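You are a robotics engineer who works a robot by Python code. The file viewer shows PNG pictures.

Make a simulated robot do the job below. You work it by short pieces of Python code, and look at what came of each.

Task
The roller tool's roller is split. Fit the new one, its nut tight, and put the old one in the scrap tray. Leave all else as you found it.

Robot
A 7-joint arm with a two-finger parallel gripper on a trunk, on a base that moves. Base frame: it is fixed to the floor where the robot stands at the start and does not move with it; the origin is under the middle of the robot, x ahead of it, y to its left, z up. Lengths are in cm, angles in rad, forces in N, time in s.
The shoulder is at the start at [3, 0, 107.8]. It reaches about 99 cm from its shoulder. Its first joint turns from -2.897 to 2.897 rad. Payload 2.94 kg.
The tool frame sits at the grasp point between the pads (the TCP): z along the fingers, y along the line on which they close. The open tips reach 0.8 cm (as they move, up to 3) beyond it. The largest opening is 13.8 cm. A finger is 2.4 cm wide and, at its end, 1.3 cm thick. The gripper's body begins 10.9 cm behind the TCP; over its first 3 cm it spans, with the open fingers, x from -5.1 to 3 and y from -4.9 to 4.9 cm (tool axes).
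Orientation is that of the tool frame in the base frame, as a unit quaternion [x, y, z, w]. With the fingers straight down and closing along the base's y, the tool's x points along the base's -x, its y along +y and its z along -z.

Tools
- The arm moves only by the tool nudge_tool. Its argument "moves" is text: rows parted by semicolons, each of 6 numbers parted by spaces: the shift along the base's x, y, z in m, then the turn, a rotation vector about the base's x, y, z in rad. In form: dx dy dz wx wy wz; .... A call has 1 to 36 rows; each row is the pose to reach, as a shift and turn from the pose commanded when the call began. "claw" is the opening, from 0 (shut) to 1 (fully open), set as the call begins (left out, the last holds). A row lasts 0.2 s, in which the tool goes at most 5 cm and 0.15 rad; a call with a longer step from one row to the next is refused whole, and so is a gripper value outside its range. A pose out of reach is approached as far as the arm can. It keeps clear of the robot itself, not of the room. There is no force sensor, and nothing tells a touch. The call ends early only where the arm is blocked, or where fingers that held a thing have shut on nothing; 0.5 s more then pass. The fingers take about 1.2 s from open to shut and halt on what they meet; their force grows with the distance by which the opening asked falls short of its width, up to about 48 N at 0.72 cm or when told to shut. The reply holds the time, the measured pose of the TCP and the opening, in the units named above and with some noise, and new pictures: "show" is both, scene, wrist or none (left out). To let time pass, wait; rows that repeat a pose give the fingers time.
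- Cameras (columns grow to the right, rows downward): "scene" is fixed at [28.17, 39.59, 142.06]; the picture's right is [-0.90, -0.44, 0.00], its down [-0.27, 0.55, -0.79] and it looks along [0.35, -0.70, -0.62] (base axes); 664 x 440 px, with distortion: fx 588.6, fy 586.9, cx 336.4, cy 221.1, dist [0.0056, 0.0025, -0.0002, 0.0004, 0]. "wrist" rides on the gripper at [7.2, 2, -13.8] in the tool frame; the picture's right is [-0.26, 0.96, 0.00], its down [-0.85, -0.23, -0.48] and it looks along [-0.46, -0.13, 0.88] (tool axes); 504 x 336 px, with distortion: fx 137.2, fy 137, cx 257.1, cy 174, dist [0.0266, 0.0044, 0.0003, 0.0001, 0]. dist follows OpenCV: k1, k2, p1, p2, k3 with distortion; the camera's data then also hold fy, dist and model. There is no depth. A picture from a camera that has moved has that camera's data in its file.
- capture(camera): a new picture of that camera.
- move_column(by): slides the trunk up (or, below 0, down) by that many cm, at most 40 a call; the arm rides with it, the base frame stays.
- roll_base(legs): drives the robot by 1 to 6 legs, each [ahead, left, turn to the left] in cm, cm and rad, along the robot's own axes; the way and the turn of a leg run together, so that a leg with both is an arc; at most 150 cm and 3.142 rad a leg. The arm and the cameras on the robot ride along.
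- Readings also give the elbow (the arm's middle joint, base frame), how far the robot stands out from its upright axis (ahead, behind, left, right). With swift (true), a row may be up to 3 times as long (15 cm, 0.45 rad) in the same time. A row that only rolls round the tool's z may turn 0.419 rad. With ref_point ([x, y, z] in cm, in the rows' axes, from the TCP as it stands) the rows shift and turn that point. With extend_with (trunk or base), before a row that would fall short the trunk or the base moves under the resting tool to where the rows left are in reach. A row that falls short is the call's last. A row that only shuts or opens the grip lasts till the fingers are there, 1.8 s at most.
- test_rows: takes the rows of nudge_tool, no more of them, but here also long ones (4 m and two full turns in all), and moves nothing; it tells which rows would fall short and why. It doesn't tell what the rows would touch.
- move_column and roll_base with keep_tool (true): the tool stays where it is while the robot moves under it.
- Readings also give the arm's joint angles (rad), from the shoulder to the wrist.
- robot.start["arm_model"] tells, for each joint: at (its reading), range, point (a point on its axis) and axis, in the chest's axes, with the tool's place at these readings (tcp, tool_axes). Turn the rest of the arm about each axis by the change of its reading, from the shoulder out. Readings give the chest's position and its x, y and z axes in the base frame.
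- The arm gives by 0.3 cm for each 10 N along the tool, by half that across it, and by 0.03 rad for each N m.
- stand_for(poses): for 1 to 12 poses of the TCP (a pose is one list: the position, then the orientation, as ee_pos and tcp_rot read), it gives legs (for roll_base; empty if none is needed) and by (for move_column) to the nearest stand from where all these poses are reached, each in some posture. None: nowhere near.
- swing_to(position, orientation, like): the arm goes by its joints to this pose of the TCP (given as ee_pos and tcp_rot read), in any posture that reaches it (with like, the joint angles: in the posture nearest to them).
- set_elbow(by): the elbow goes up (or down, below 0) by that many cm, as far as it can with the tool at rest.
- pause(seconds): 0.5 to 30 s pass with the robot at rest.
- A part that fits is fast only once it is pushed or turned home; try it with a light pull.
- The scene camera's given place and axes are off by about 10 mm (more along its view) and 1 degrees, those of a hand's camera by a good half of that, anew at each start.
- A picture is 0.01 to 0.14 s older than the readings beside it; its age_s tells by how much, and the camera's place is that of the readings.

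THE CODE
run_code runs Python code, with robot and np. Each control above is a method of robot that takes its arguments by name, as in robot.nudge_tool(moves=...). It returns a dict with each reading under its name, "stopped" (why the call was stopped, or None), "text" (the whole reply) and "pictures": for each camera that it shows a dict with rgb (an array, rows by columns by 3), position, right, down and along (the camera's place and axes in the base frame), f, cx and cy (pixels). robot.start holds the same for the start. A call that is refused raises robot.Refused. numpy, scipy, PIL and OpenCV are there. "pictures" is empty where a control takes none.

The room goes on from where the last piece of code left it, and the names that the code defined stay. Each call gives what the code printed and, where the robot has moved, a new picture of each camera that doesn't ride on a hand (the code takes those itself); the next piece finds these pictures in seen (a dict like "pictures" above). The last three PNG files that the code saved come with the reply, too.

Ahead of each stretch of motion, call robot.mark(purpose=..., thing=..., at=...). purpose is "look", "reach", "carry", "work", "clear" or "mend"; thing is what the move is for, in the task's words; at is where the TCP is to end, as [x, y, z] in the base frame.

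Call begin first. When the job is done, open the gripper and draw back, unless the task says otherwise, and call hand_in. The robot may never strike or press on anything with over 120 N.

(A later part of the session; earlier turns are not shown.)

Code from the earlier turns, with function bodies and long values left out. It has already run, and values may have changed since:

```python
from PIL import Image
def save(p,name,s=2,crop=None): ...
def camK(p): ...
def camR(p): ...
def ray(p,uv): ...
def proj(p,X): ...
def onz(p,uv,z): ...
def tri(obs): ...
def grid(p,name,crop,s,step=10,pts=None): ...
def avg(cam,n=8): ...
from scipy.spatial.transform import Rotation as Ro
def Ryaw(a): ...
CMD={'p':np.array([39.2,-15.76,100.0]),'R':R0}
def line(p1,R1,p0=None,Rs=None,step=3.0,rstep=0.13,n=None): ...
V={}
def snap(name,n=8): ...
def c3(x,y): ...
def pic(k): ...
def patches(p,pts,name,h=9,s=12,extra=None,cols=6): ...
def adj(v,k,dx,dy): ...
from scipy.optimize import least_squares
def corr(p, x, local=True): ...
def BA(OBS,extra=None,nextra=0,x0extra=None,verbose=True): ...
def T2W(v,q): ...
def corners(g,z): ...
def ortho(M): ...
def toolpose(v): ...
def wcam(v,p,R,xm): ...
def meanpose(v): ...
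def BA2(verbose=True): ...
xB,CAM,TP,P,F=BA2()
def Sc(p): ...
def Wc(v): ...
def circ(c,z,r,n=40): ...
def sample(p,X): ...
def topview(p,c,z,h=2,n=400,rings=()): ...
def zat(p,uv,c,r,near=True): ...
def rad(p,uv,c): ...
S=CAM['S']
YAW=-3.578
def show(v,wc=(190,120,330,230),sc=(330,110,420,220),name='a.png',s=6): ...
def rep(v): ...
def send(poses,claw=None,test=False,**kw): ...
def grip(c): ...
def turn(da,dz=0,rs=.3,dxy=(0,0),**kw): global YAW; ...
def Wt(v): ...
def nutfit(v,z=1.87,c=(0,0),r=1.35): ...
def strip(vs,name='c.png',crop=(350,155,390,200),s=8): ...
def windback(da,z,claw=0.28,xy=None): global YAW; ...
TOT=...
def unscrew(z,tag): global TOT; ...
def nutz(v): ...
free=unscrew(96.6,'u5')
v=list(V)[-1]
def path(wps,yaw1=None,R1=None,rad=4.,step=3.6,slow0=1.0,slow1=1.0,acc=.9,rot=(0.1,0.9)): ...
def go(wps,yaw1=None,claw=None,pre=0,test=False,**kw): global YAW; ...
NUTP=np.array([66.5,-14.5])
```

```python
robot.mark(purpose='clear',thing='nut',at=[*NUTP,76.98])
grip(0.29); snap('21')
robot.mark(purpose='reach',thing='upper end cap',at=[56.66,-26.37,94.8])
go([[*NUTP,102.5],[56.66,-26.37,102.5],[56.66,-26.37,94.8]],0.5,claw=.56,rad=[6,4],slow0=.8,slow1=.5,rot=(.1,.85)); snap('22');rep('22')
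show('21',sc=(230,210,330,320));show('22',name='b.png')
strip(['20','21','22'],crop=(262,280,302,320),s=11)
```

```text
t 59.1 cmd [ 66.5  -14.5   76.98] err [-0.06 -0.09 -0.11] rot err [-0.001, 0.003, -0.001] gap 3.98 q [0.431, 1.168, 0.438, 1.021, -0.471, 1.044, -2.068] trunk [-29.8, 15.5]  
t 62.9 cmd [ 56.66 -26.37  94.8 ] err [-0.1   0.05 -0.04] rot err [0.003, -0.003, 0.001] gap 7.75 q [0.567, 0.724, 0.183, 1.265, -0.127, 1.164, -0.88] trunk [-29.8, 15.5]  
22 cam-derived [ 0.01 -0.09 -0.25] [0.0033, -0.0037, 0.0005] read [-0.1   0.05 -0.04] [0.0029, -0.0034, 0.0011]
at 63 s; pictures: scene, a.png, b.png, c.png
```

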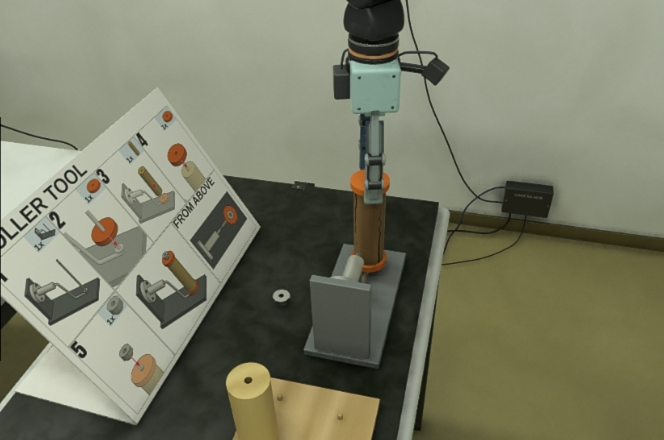

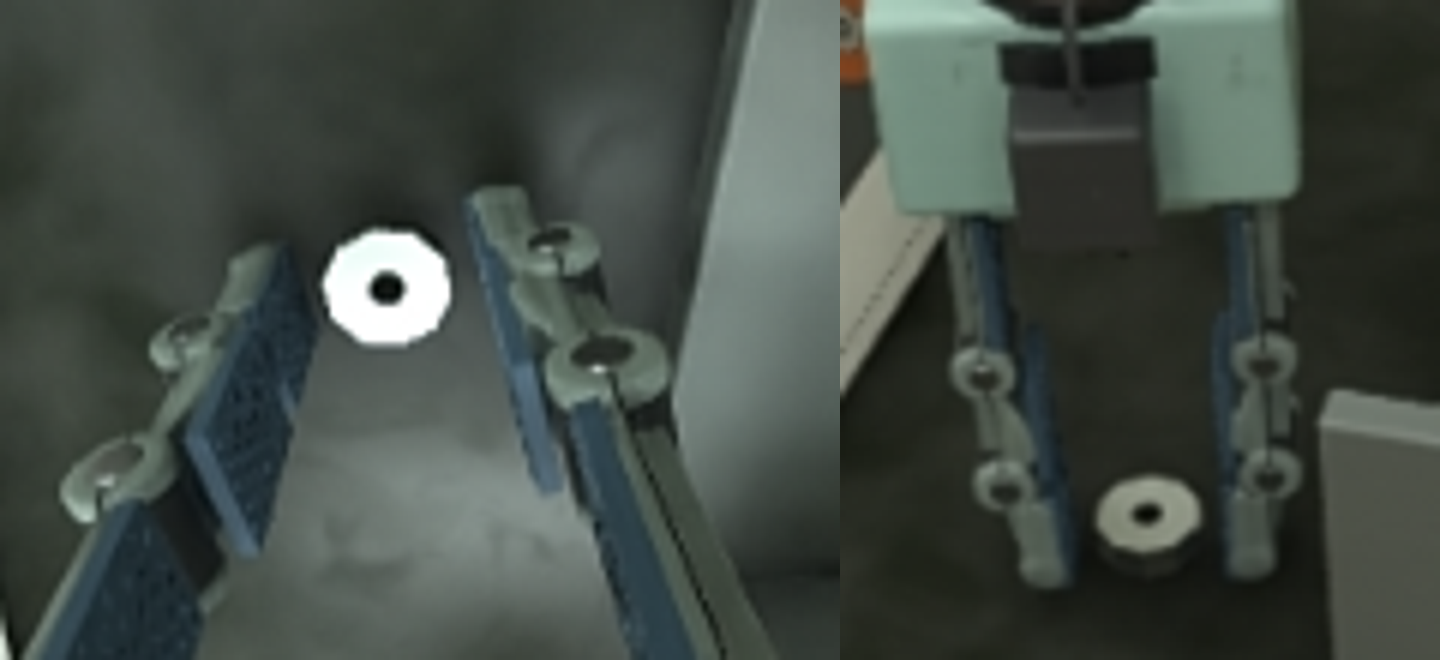

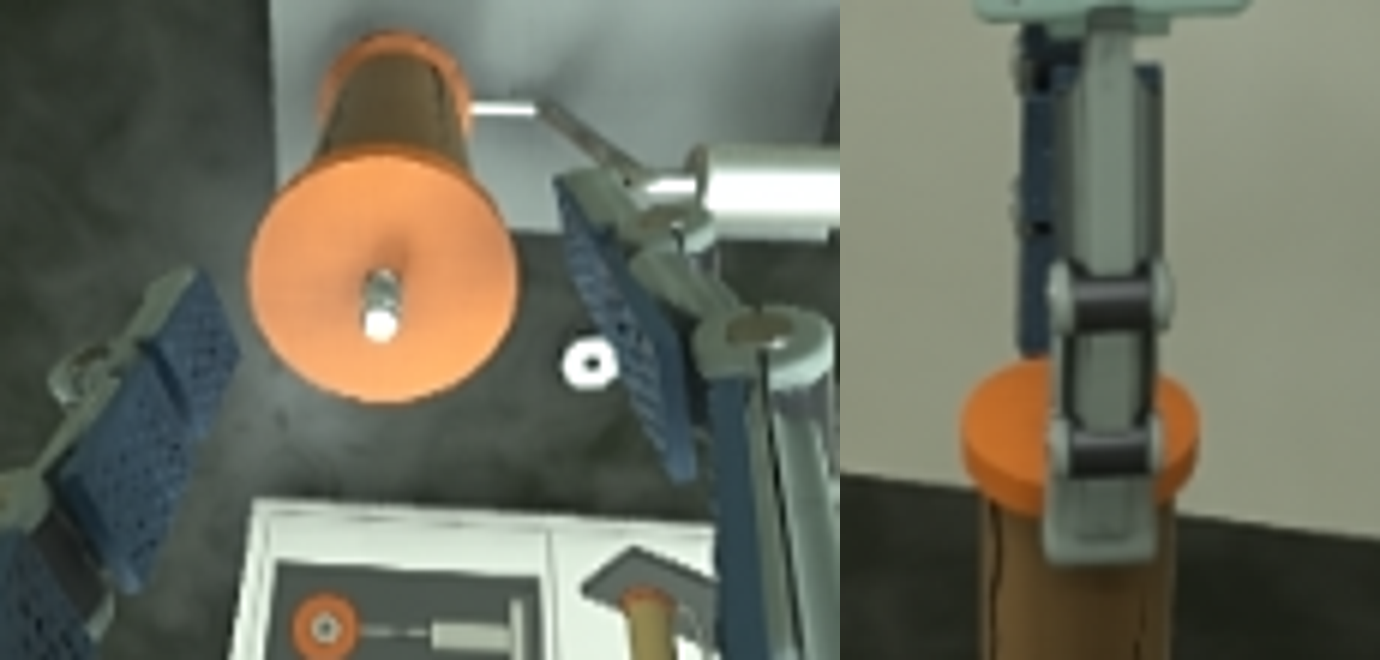

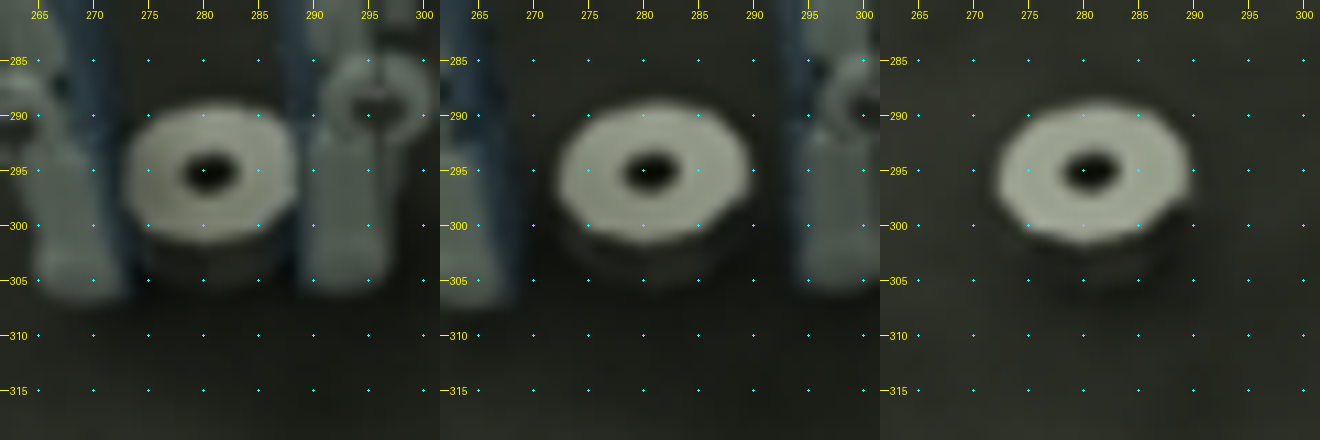

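```python
def edgefit(p,c,z,r,angs,w=.45,verbose=False):
    a=np.radians(np.array(angs,float));c=np.array(c,float)
    for it in range(3):
        rr=np.linspace(r-w,r+w,91)
        X=np.stack([c[0]+rr[None]*np.cos(a[:,None]),c[1]+rr[None]*np.sin(a[:,None]),np.full((len(a),91),z)],-1)
        L=sample(p,X)@[.3,.59,.11];g=np.abs(np.gradient(L,axis=1));re=rr[g.argmax(1)]
        A=np.c_[np.ones(len(a)),np.cos(a),np.sin(a)]
        s=least_squares(lambda k:A@k-re,[r,0,0],loss='cauchy',f_scale=.02);k=s.x;c+=k[1:3];r=k[0]
    return c.round(3),round(r,3),round(np.median(abs(s.fun)),3)
np.set_printoptions(precision=3,suppress=True)
back=np.arange(70,291,4)
print('cap in tool',edgefit(Wt('22'),(0,0),2.0,2.9,back))
print('axle tip in tool',edgefit(Wt('22'),(0,0),0.48,.3,back,w=.15))
print('nut in tool',edgefit(Wt('21'),(0,0),1.72,1.35,np.arange(0,360,4)),edgefit(Wt('u51'),(0,0),1.72,.43,np.arange(0,360,4),w=.2))
grip(0); snap('23');rep('23');show('23')
print('cap in tool',edgefit(Wt('23'),(0,0),2.0,2.9,np.r_[np.arange(130,231,3),np.arange(-50,51,3)],w=.12))
grid(V['20']['S'],'b.png',(345,160,395,200),20,step=5)
```

```text
cap in tool (array([-0.045, -0.135]), np.float64(2.899), np.float64(0.011))
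axle tip in tool (array([-0.187, -0.169]), np.float64(0.314), np.float64(0.009))
nut in tool (array([ 0.032, -0.009]), np.float64(1.339), np.float64(0.015)) (array([ 0.043, -0.03 ]), np.float64(0.394), np.float64(0.009))
t 64.1 cmd [ 56.66 -26.37  94.8 ] err [-0.03 -0.01  0.04] rot err [-0.001, -0.004, -0.001] gap 5.6 q [0.567, 0.719, 0.182, 1.269, -0.129, 1.159, -0.878] trunk [-29.8, 15.5]  
23 cam-derived [-0.038 -0.108  0.017] [0.001, -0.0075, -0.0011] read [-0.03 -0.01  0.04] [-0.0009, -0.0044, -0.0008]
cap in tool (array([0.008, 0.008]), np.float64(2.882), np.float64(0.012))
at 64 s; pictures: scene, a.png, b.png
```

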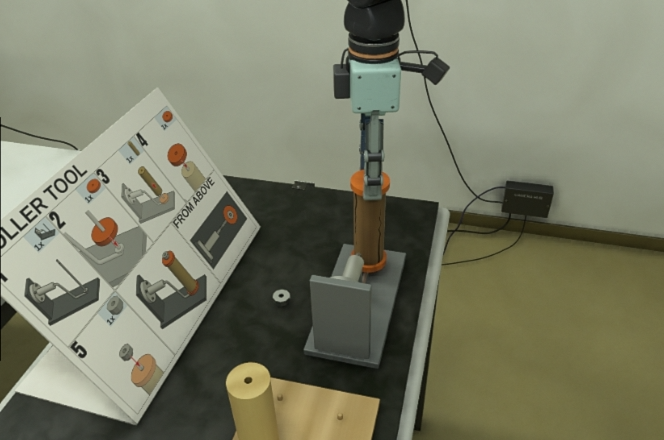

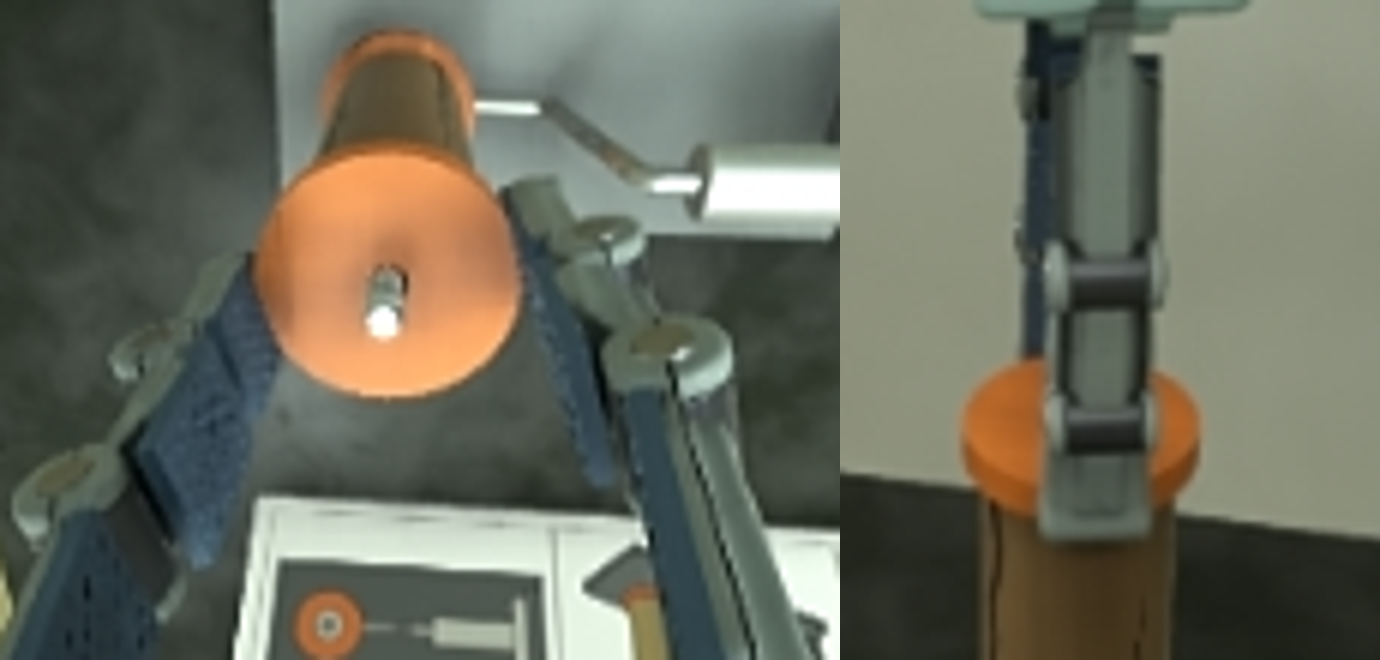

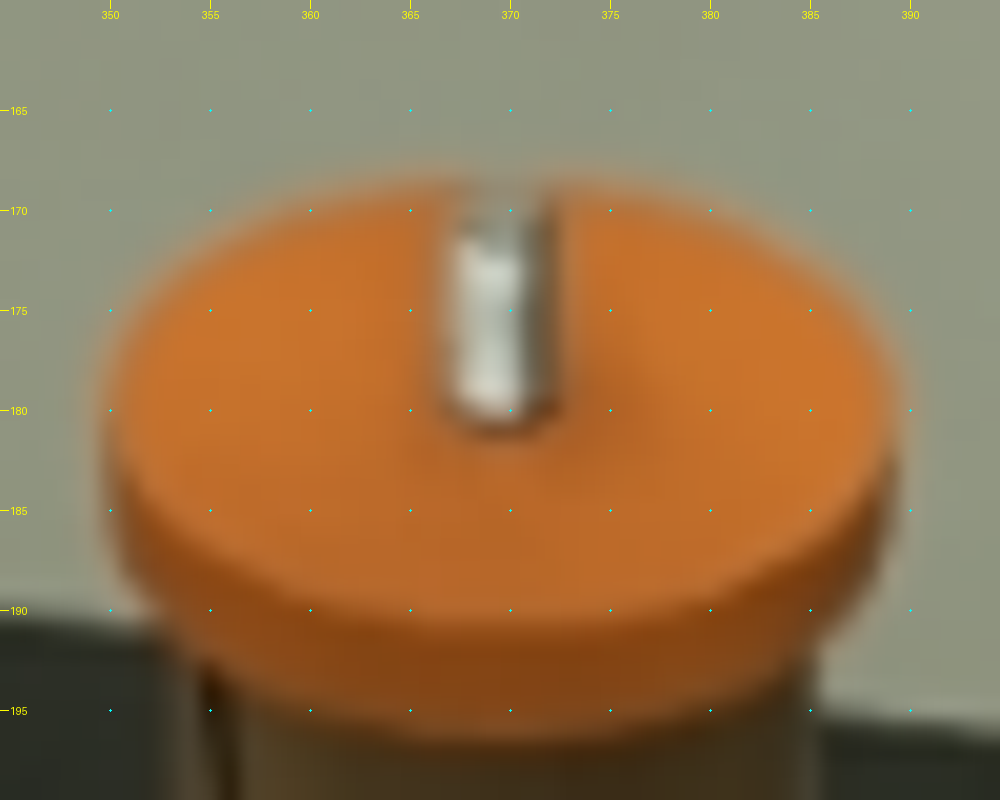

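```python
CAPP=np.array([66.3,-5.3])
robot.mark(purpose='carry',thing='upper end cap',at=[*CAPP,77.1])
go([[56.70,-26.42,101.5],[*CAPP,101.5],[*CAPP,77.12]],1.45,rad=[2.5,8],slow0=.4,slow1=.3,acc=.7,rot=(.1,.65)); snap('24');rep('24')
show('24',sc=(215,245,315,355))
print(tri([(CAM['0'],(446,67)),(CAM['3'],c3(380,612))]),tri([(CAM['0'],(440,119.5)),(CAM['3'],c3(300,536))]))
grid(V['3']['W'],'b.png',(40,160,150,230),12)
save(V['24']['W'],'c.png',3)
```

```text
t 68.2 cmd [66.3  -5.3  77.12] err [-0.06 -0.2  -0.03] rot err [0.0, 0.003, -0.001] gap 5.6 q [0.267, 1.1, 0.347, 1.127, -0.372, 0.974, -1.339] trunk [-29.8, 15.5]  
24 cam-derived [ 0.055 -0.057 -0.149] [0.0026, 0.0025, 0.0004] read [-0.06 -0.2  -0.03] [0.0002, 0.0028, -0.0009]
(array([37.279, 26.42 , 75.319]), [0.03, 0.03]) (array([48.588, 28.763, 75.19 ]), [0.23, 0.23])
at 68 s; pictures: scene, a.png, b.png, c.png
```

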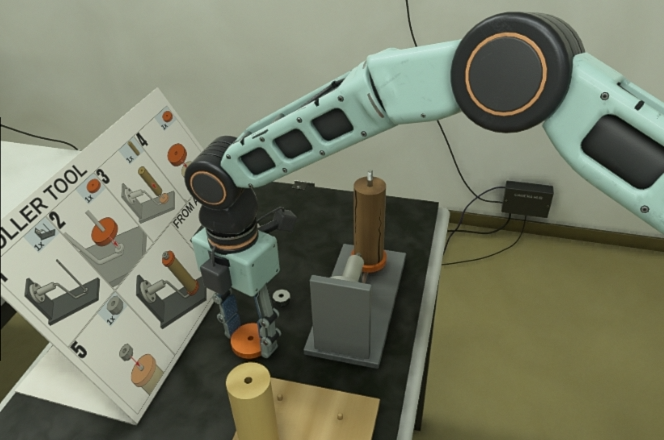

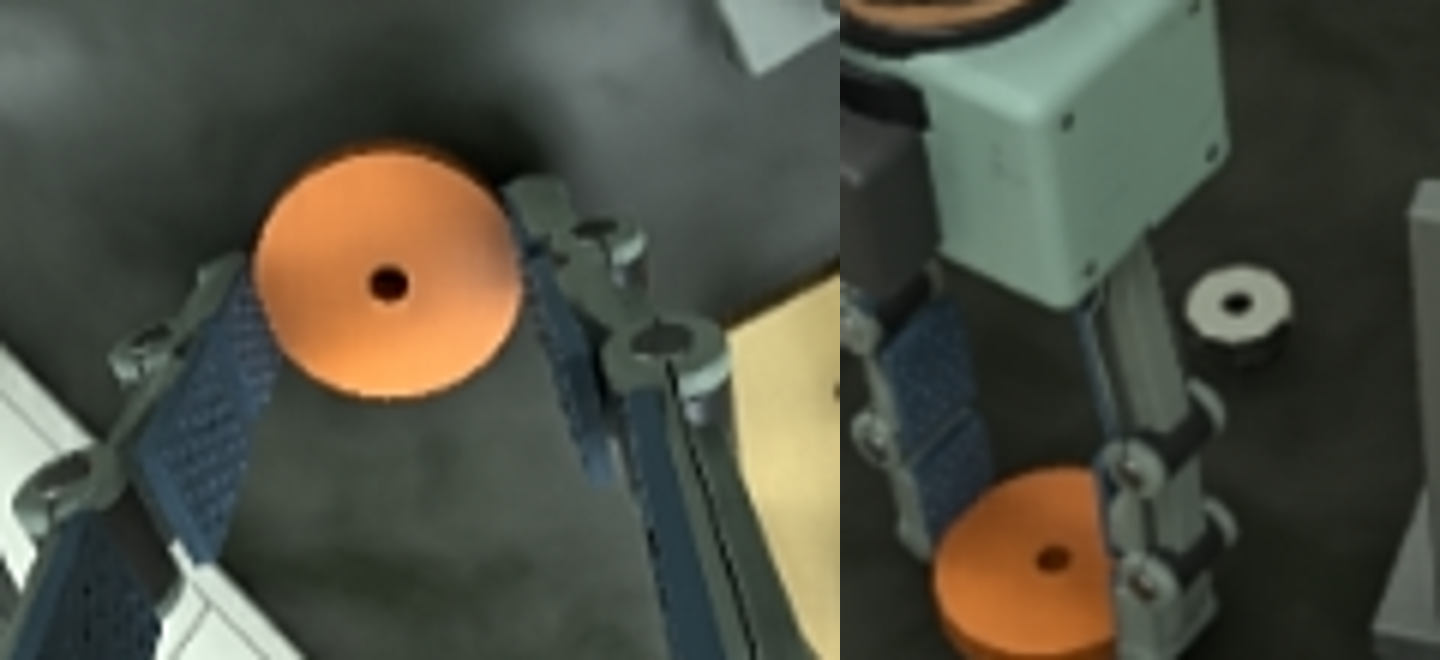

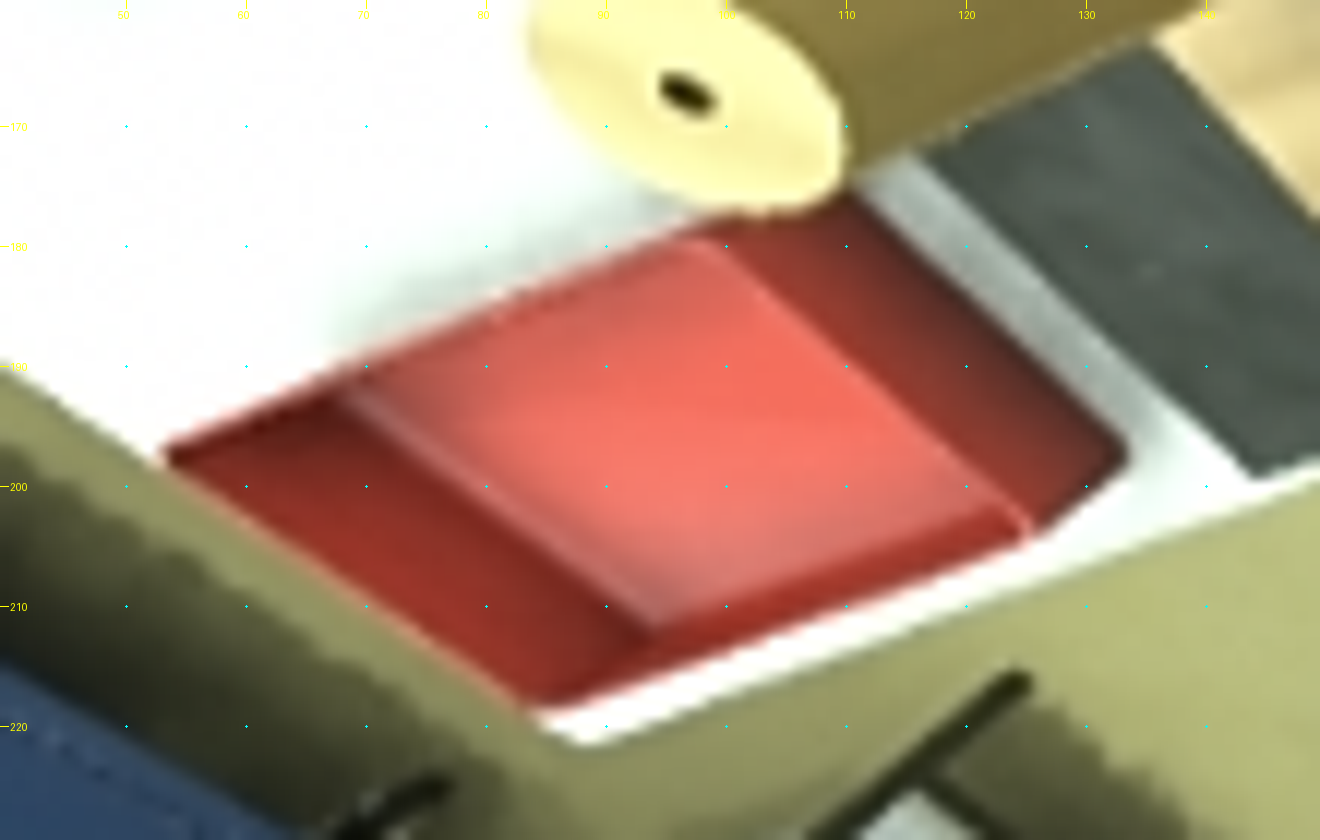

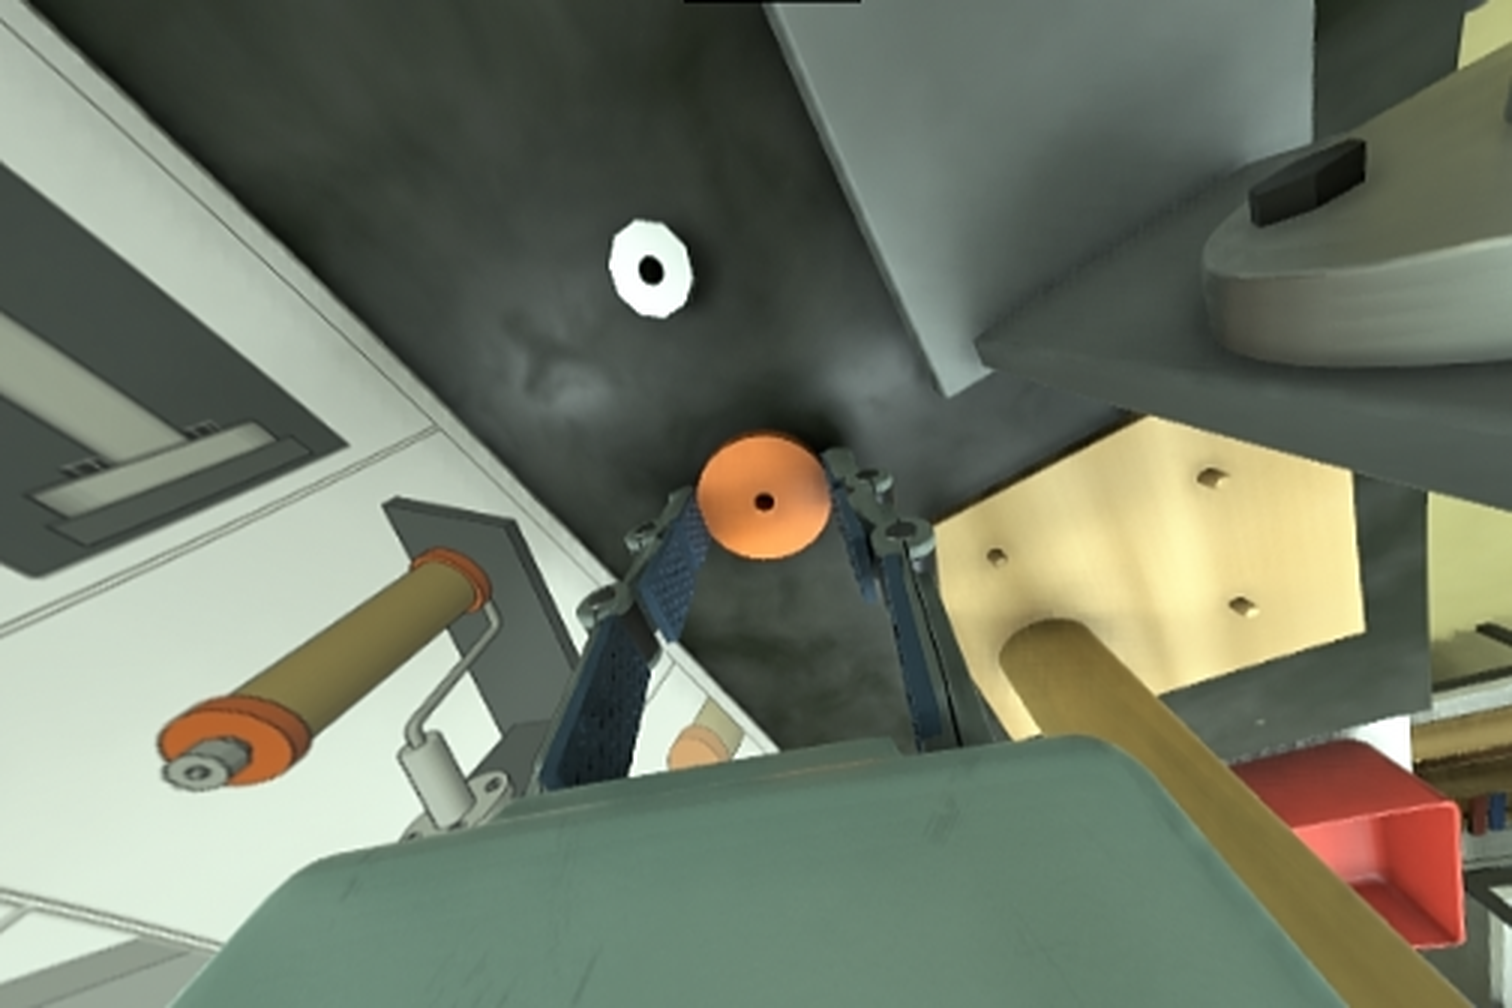

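```python
W24=Wc('24')
a=tri([(CAM['0'],(446.3,66.5)),(CAM['3'],(126,204)),(W24,c3(1460,802))]);print(a)
b=tri([(CAM['3'],(84,219.5)),(W24,c3(1464,943))]);print(b)
zr=a[0][2]
for uv in [(126,204),(84,219.5),(52.5,197.3),(97.5,178.5)]: print(onz(CAM['3'],uv,zr))
print(onz(CAM['0'],(440,119.5),zr))
print('bottom',onz(CAM['3'],(134,197.3),73.8),onz(CAM['0'],(426,71.5),73.8),onz(CAM['0'],(422.5,118.5),73.8),onz(CAM['3'],(93.5,212),74.1))
print('cap in tool',edgefit(Wt('24'),(0,0),2.0,2.9,np.r_[np.arange(130,231,3),np.arange(-50,51,3)],w=.12),edgefit(Wt('24'),(0,0),2.0,.42,np.arange(0,360,4),w=.2))
save(V['22']['W'],'a.png',3)
grid(V['24']['S'],'b.png',(345,160,395,200),20,step=5)
# label on the tray's front
p0=np.array(a[0]);d=(b[0]-a[0]);d[2]=0;d/=np.linalg.norm(d)
X=p0[None,None]+np.linspace(22,0,880)[None,:,None]*d+np.linspace(1,-5,240)[:,None,None]*np.array([0,0,1.])
Image.fromarray(sample(CAM['0'],X).clip(0,255).astype(np.uint8)).save('c.png')
```

```text
(array([37.235, 26.035, 75.769]), [0.12, 0.2, 0.12])
(array([33.264, 45.241, 75.853]), [0.13, 0.13])
[37.434 26.076 75.769]
[33.277 45.544 75.769]
[44.566 47.418 75.769]
[48.855 28.282 75.769]
[48.465 28.459 75.769]
bottom [38.624 23.952 73.8  ] [37.088 24.349 73.8  ] [47.84  26.595 73.8  ] [34.94  42.443 74.1  ]
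cap in tool (array([0.015, 0.008]), np.float64(2.889), np.float64(0.011)) (array([0.02 , 0.019]), np.float64(0.413), np.float64(0.004))
at 68 s; pictures: a.png, b.png, c.png
```

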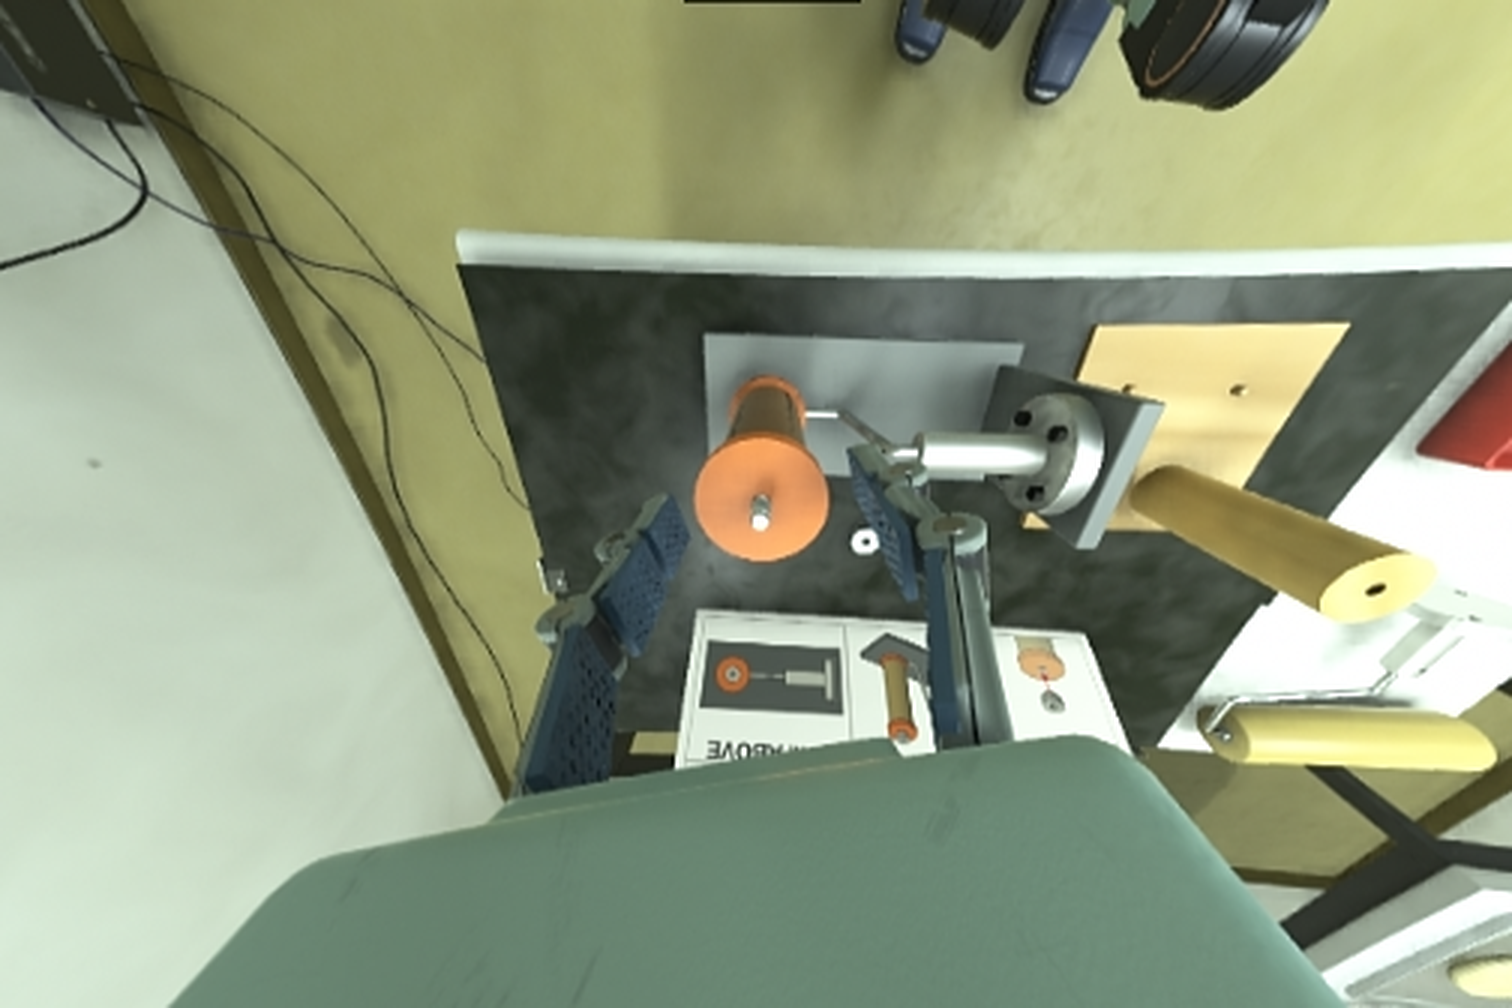

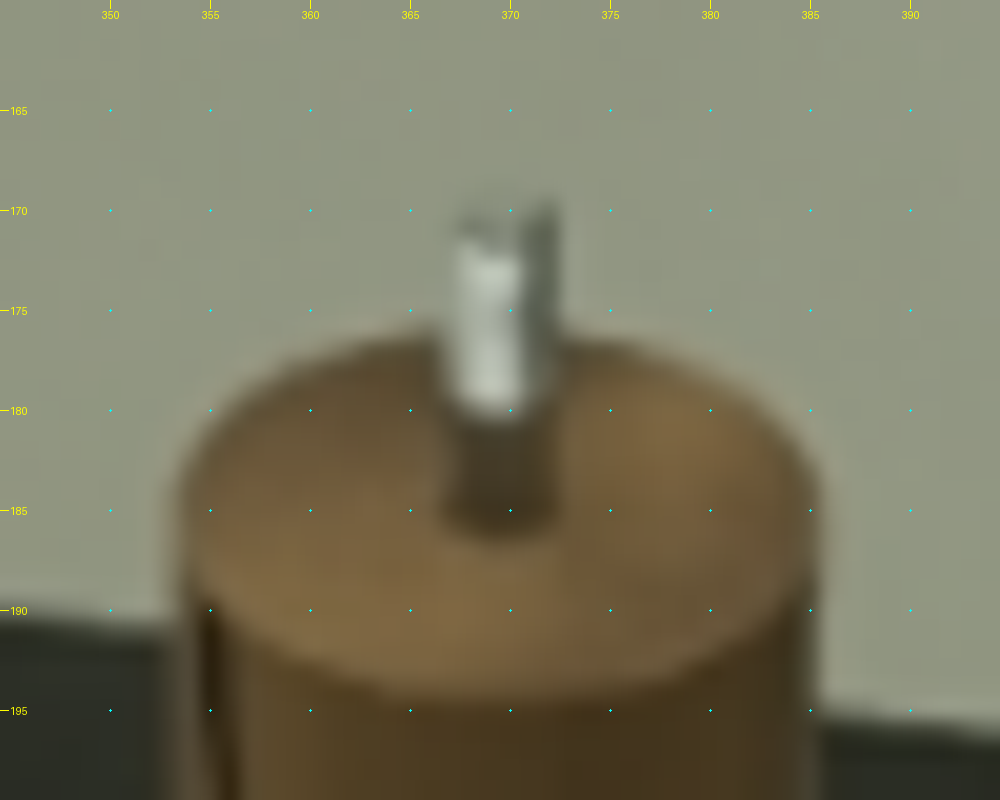

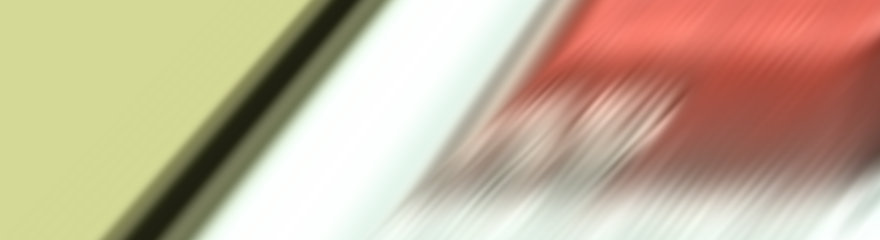

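```python
print('tray bottom',tri([(CAM['3'],(134,197.3)),(CAM['0'],(426,71.5)),(W24,c3(1360,742))]))
AZ=np.radians(102.0);U=np.array([np.cos(AZ),np.sin(AZ),0]);Nn=np.array([np.sin(AZ),-np.cos(AZ),0])
def Rt(th): return Ro.from_rotvec(-Nn*np.radians(th))*Ryaw(AZ)
RG=Rt(60);RP=Rt(-30);print(RG.as_matrix(),RP.apply([0,0,1]))
AX=np.array([56.71,-26.42])
G=np.array([*AX,88.6]);TG=G-1.6*RG.apply([0,0,1])
pre=G+U*9+[0,0,7]
wp=[[*CAPP,99],pre,TG]
pa=path(wp,R1=RG,rad=[7,3.5],slow0=.8,slow1=.6,rot=(.2,.88))
for p,R in pa: print(p,p+R.apply([0,0,3]))
TC=np.array([41.0,36.8,73.6]);TPl=TC-U*3.9-1.6*RP.apply([0,0,1])
print(send(pa+[(TG+[0,0,10],RG),(TG+[0,0,19],RG),((TG+TPl)/2+[0,0,25],Rt(15)),(TPl+[0,0,15],RP),(TPl,RP)],test=True))
```

```text
tray bottom (array([37.465, 26.173, 72.072]), [0.15, 0.21, 0.22])
[[ 0.104 -0.978  0.18 ]
 [-0.489 -0.208 -0.847]
 [ 0.866 -0.    -0.5  ]] [-0.104  0.489 -0.866]
[66.3  -5.3  78.29] [66.3  -5.3  75.29]
[66.3   -5.3   80.263] [66.3   -5.3   77.263]
[66.3  -5.3  83.04] [66.3  -5.3  80.04]
[66.3   -5.3   86.411] [66.301 -5.329 83.411]
[66.3   -5.3   89.812] [66.324 -5.677 86.836]
[66.255 -5.348 93.212] [66.312 -6.068 90.3  ]
[65.487 -6.174 96.368] [65.588 -7.225 93.561]
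[63.462 -8.35  97.813] [63.617 -9.717 95.147]
[ 61.165 -10.819  97.477] [ 61.384 -12.48   94.988]
[ 58.893 -13.26   96.803] [ 59.185 -15.191  94.526]
[ 56.653 -15.719  96.1  ] [ 57.024 -17.891  94.064]
[ 55.357 -18.488  94.713] [ 55.813 -20.868  92.945]
[ 55.572 -21.068  92.727] [ 56.113 -23.61   91.227]
[ 55.985 -23.01   91.11 ] [ 56.525 -25.551  89.61 ]
[ 56.268 -24.342  90.002] [ 56.808 -26.883  88.502]
[ 56.422 -25.065  89.4  ] [ 56.962 -27.606  87.9  ]
every row is in reach
at 68 s; pictures: scene
```

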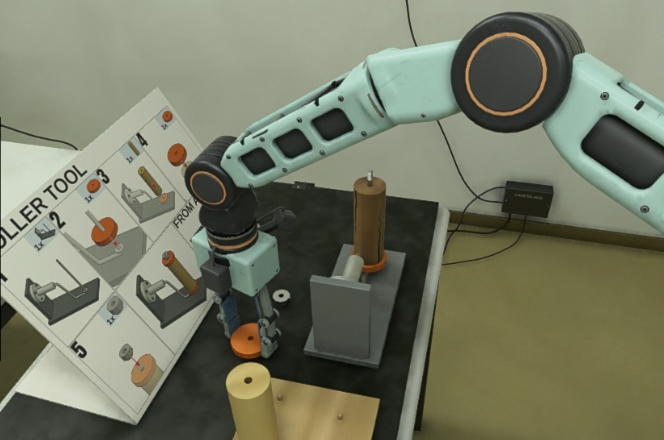

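```python
robot.mark(purpose='clear',thing='upper end cap',at=[*CAPP,77.1])
grip(0.54); snap('25')
robot.mark(purpose='reach',thing='old roller',at=TG.tolist())
send(pa); snap('26');rep('26')
show('26',sc=(310,130,400,240));save(V['26']['W'],'b.png',3)
print('cap in tool after release',edgefit(Wt('25'),(0,0),2.0,2.9,back,w=.15),edgefit(Wt('25'),(0,0),2.0,.42,np.arange(0,360,4),w=.2))
```

```text
t 69.0 cmd [66.3  -5.3  77.12] err [-0.06 -0.21  0.  ] rot err [0.0, 0.003, -0.001] gap 7.4 q [0.267, 1.1, 0.347, 1.127, -0.372, 0.974, -1.339] trunk [-29.8, 15.5]  
t 72.7 cmd [ 56.422 -25.065  89.4  ] err [ 0.118  0.225 -0.05 ] rot err [0.004, 0.004, -0.0] gap 7.4 q [-0.058, 0.777, -0.126, 1.827, -1.421, 0.929, -0.649] trunk [-29.8, 15.5]  
26 cam-derived [ 0.105  0.111 -0.115] [0.0061, 0.0022, 0.0011] read [ 0.118  0.225 -0.05 ] [0.0043, 0.0035, -0.0]
cap in tool after release (array([0.155, 0.054]), np.float64(2.834), np.float64(0.007)) (array([0.156, 0.06 ]), np.float64(0.401), np.float64(0.005))
at 73 s; pictures: scene, a.png, b.png
```

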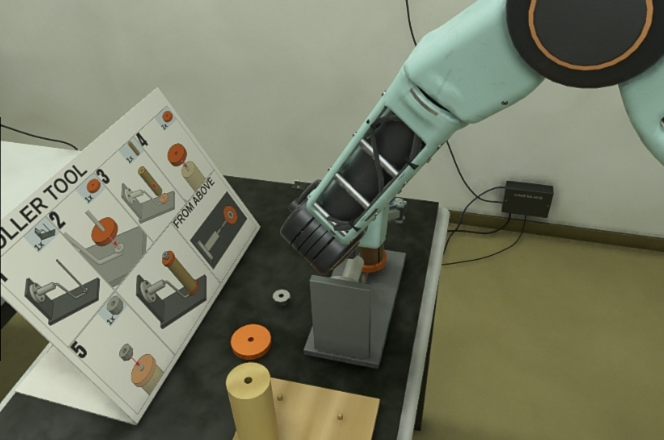

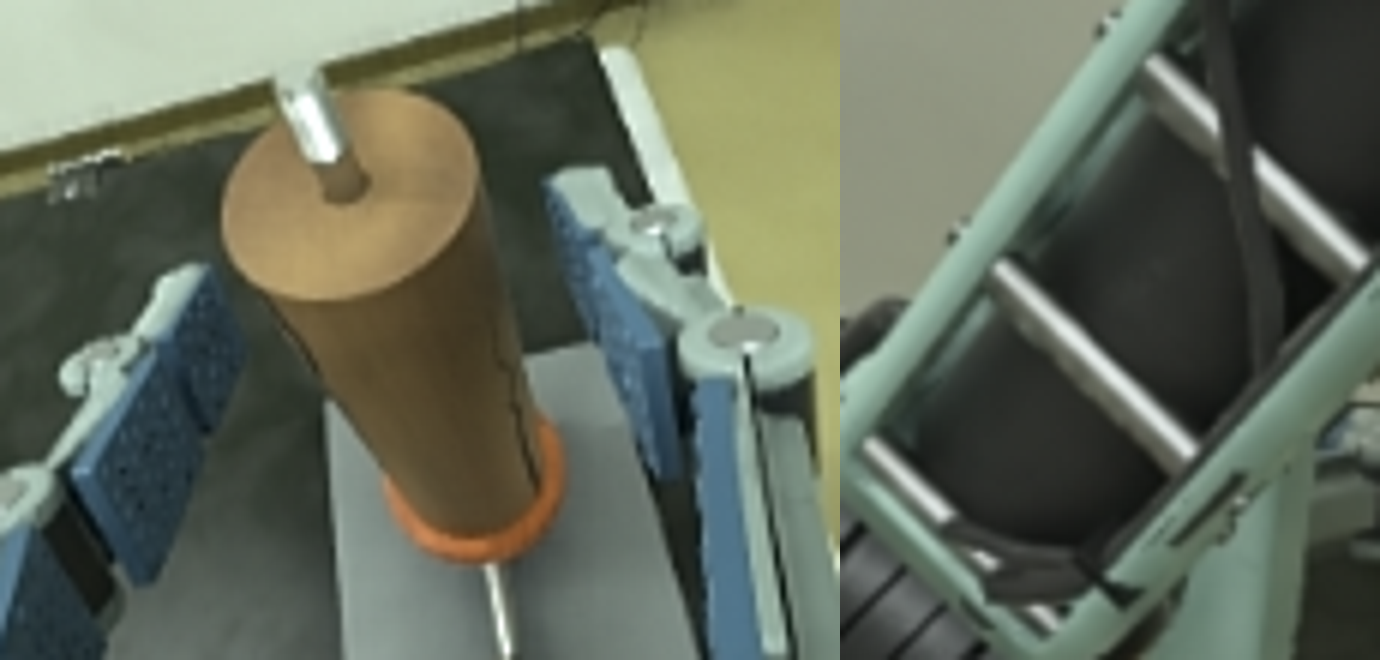

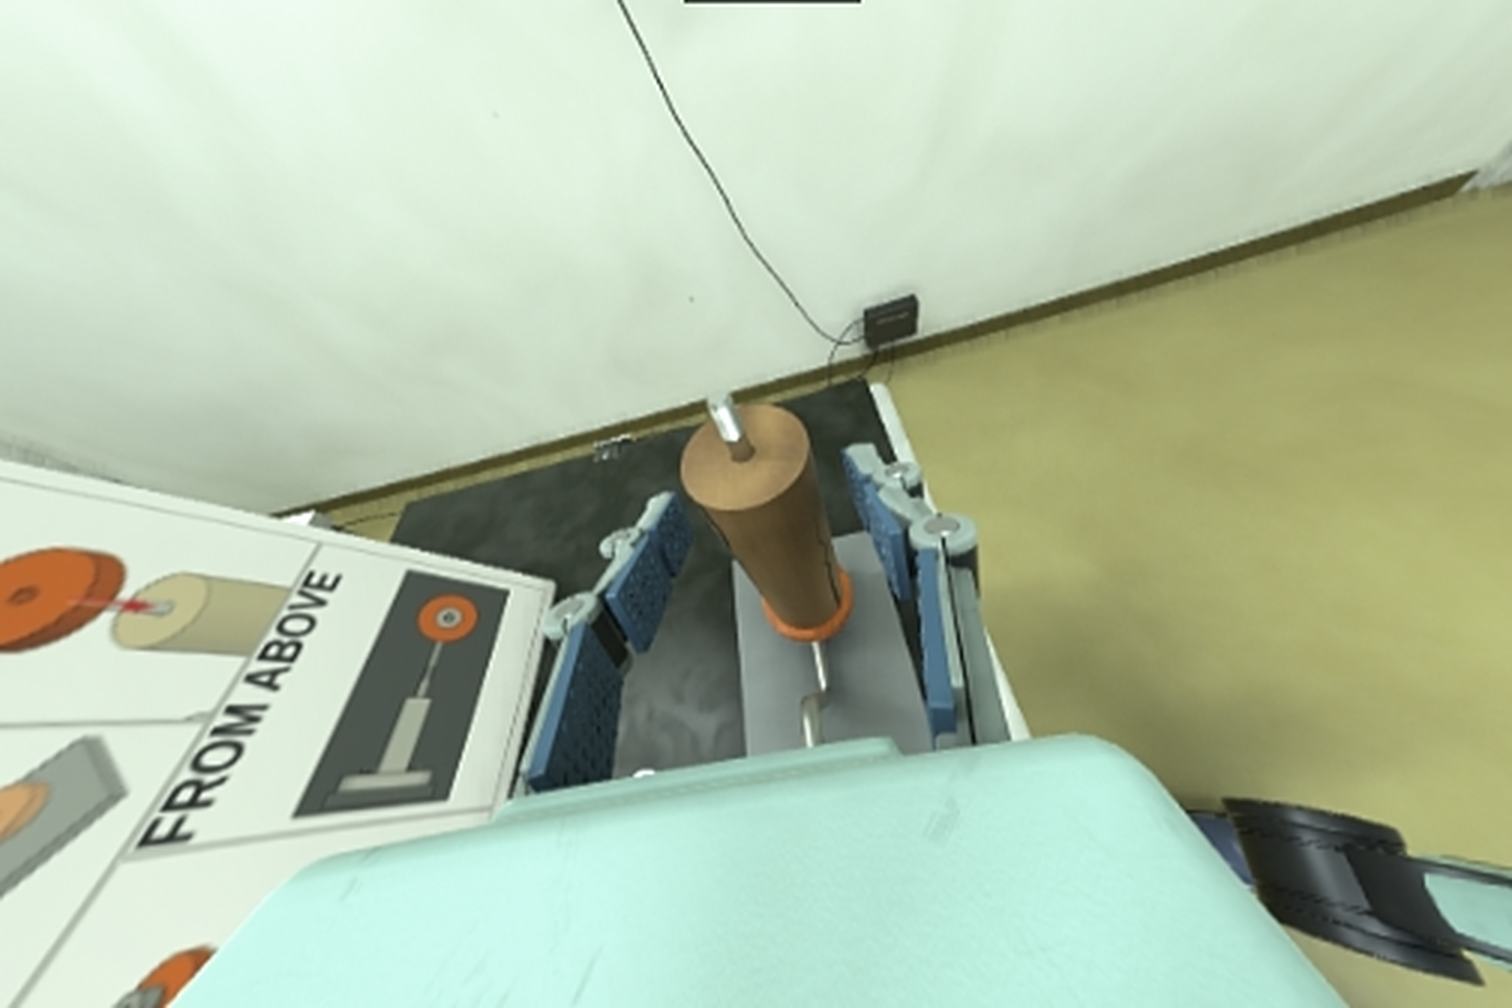

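```python
print(edgefit(Wc('26'),AX,91.68,2.4,np.arange(0,360,4),w=.2))
send([(TG+[-.08,-.12,0],RG)]*2,claw=0); snap('27')
robot.mark(purpose='carry',thing='old roller',at=(TPl+[0,0,1]).tolist())
send(path([CMD['p']+[0,0,19.5]],step=2.2,slow0=.4,acc=.4,slow1=1.2)); snap('28');rep('28')
show('27',sc=(310,130,400,240));save(V['28']['W'],'b.png',3)
```

```text
(array([ 56.808, -26.61 ]), np.float64(2.424), np.float64(0.013))
t 74.0 cmd [ 56.342 -25.185  89.4  ] err [ 0.008  0.035 -0.03 ] rot err [-0.002, -0.001, 0.005] gap 4.74 q [-0.059, 0.778, -0.131, 1.833, -1.431, 0.927, -0.637] trunk [-29.8, 15.5]  
t 76.8 cmd [ 56.342 -25.185 108.9  ] err [-0.092  0.115 -0.05 ] rot err [0.002, -0.002, 0.003] gap 4.74 q [-0.035, 0.414, -0.098, 1.758, -1.204, 1.059, -1.134] trunk [-29.8, 15.5]  
28 cam-derived [-0.079  0.127  0.012] [0.0038, -0.0004, 0.0001] read [-0.092  0.115 -0.05 ] [0.0024, -0.0016, 0.0026]
at 77 s; pictures: scene, a.png, b.png
```

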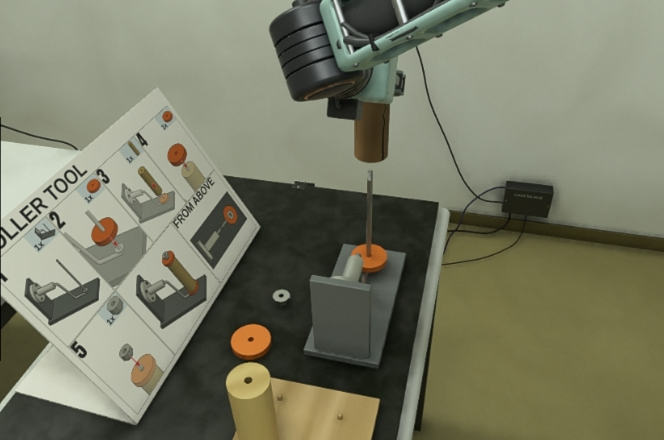

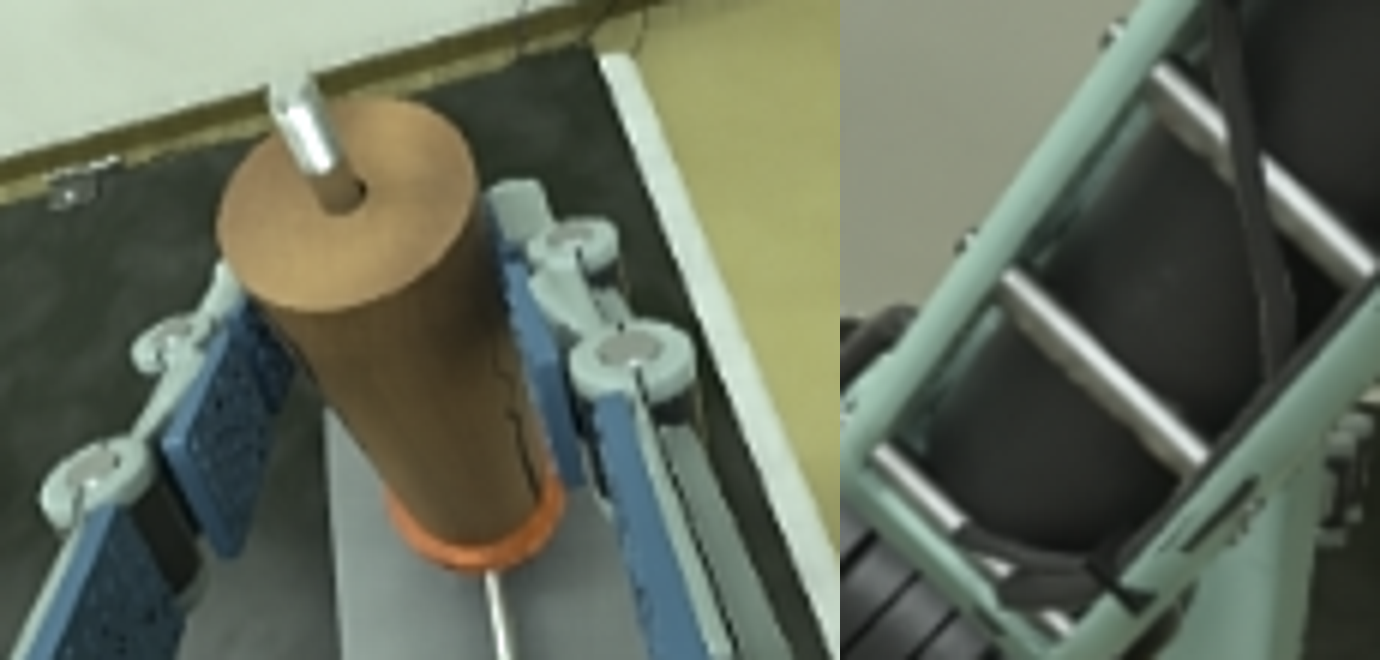

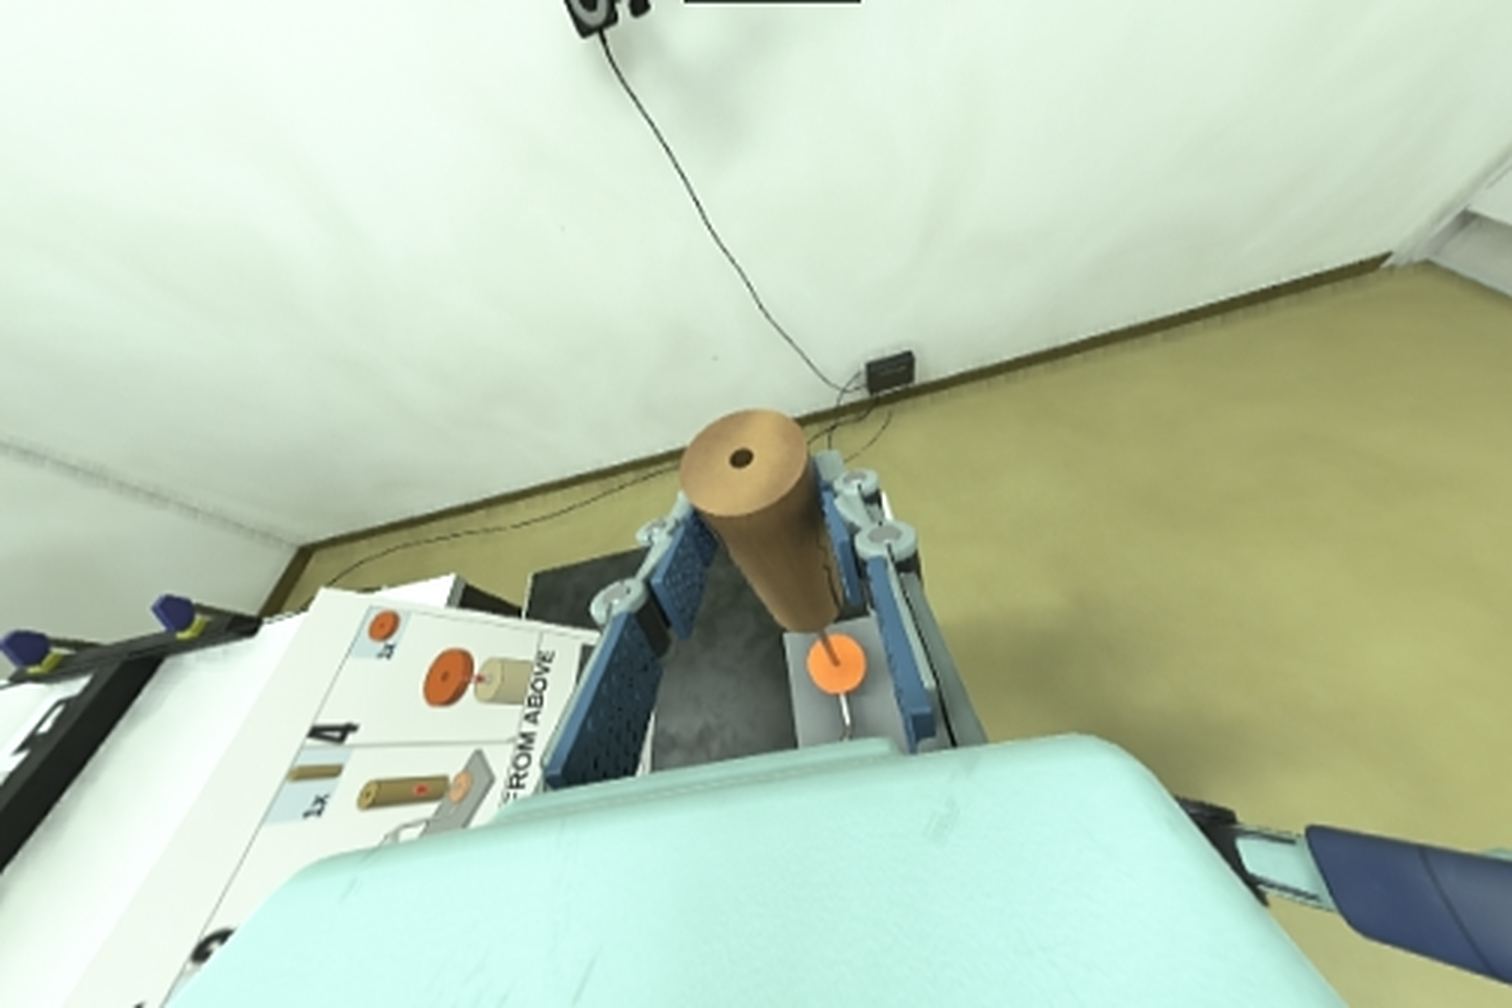

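```python
TC=np.array([41.0,36.8,74.6]);TPl=TC-U*3.9-1.6*RP.apply([0,0,1])
pa=path([[48.5,3,107],TPl+[0,0,22],TPl+[0,0,6]],R1=RP,rad=[14,12],step=4.4,slow0=1.2,slow1=1.0,rot=(.03,.85))
print(len(pa),send(pa,test=True))
send(pa); snap('29');rep('29')
save(V['29']['W'],'b.png',3)
Image.fromarray(topview(Wc('29'),TC[:2],75.8,h=14,n=840)).save('a.png')
```

```text
20 every row is in reach
t 81.3 cmd [41.977 32.203 81.986] err [ 0.163 -0.043 -0.096] rot err [-0.002, 0.001, 0.001] gap 4.74 q [-0.033, 0.737, 0.487, 1.93, 0.433, 0.478, -1.772] trunk [-29.8, 15.5]  
29 cam-derived [ 0.186 -0.123 -0.082] [-0.001, 0.0015, 0.0025] read [ 0.163 -0.043 -0.096] [-0.0017, 0.0008, 0.0005]
at 81 s; pictures: scene, b.png, a.png
```

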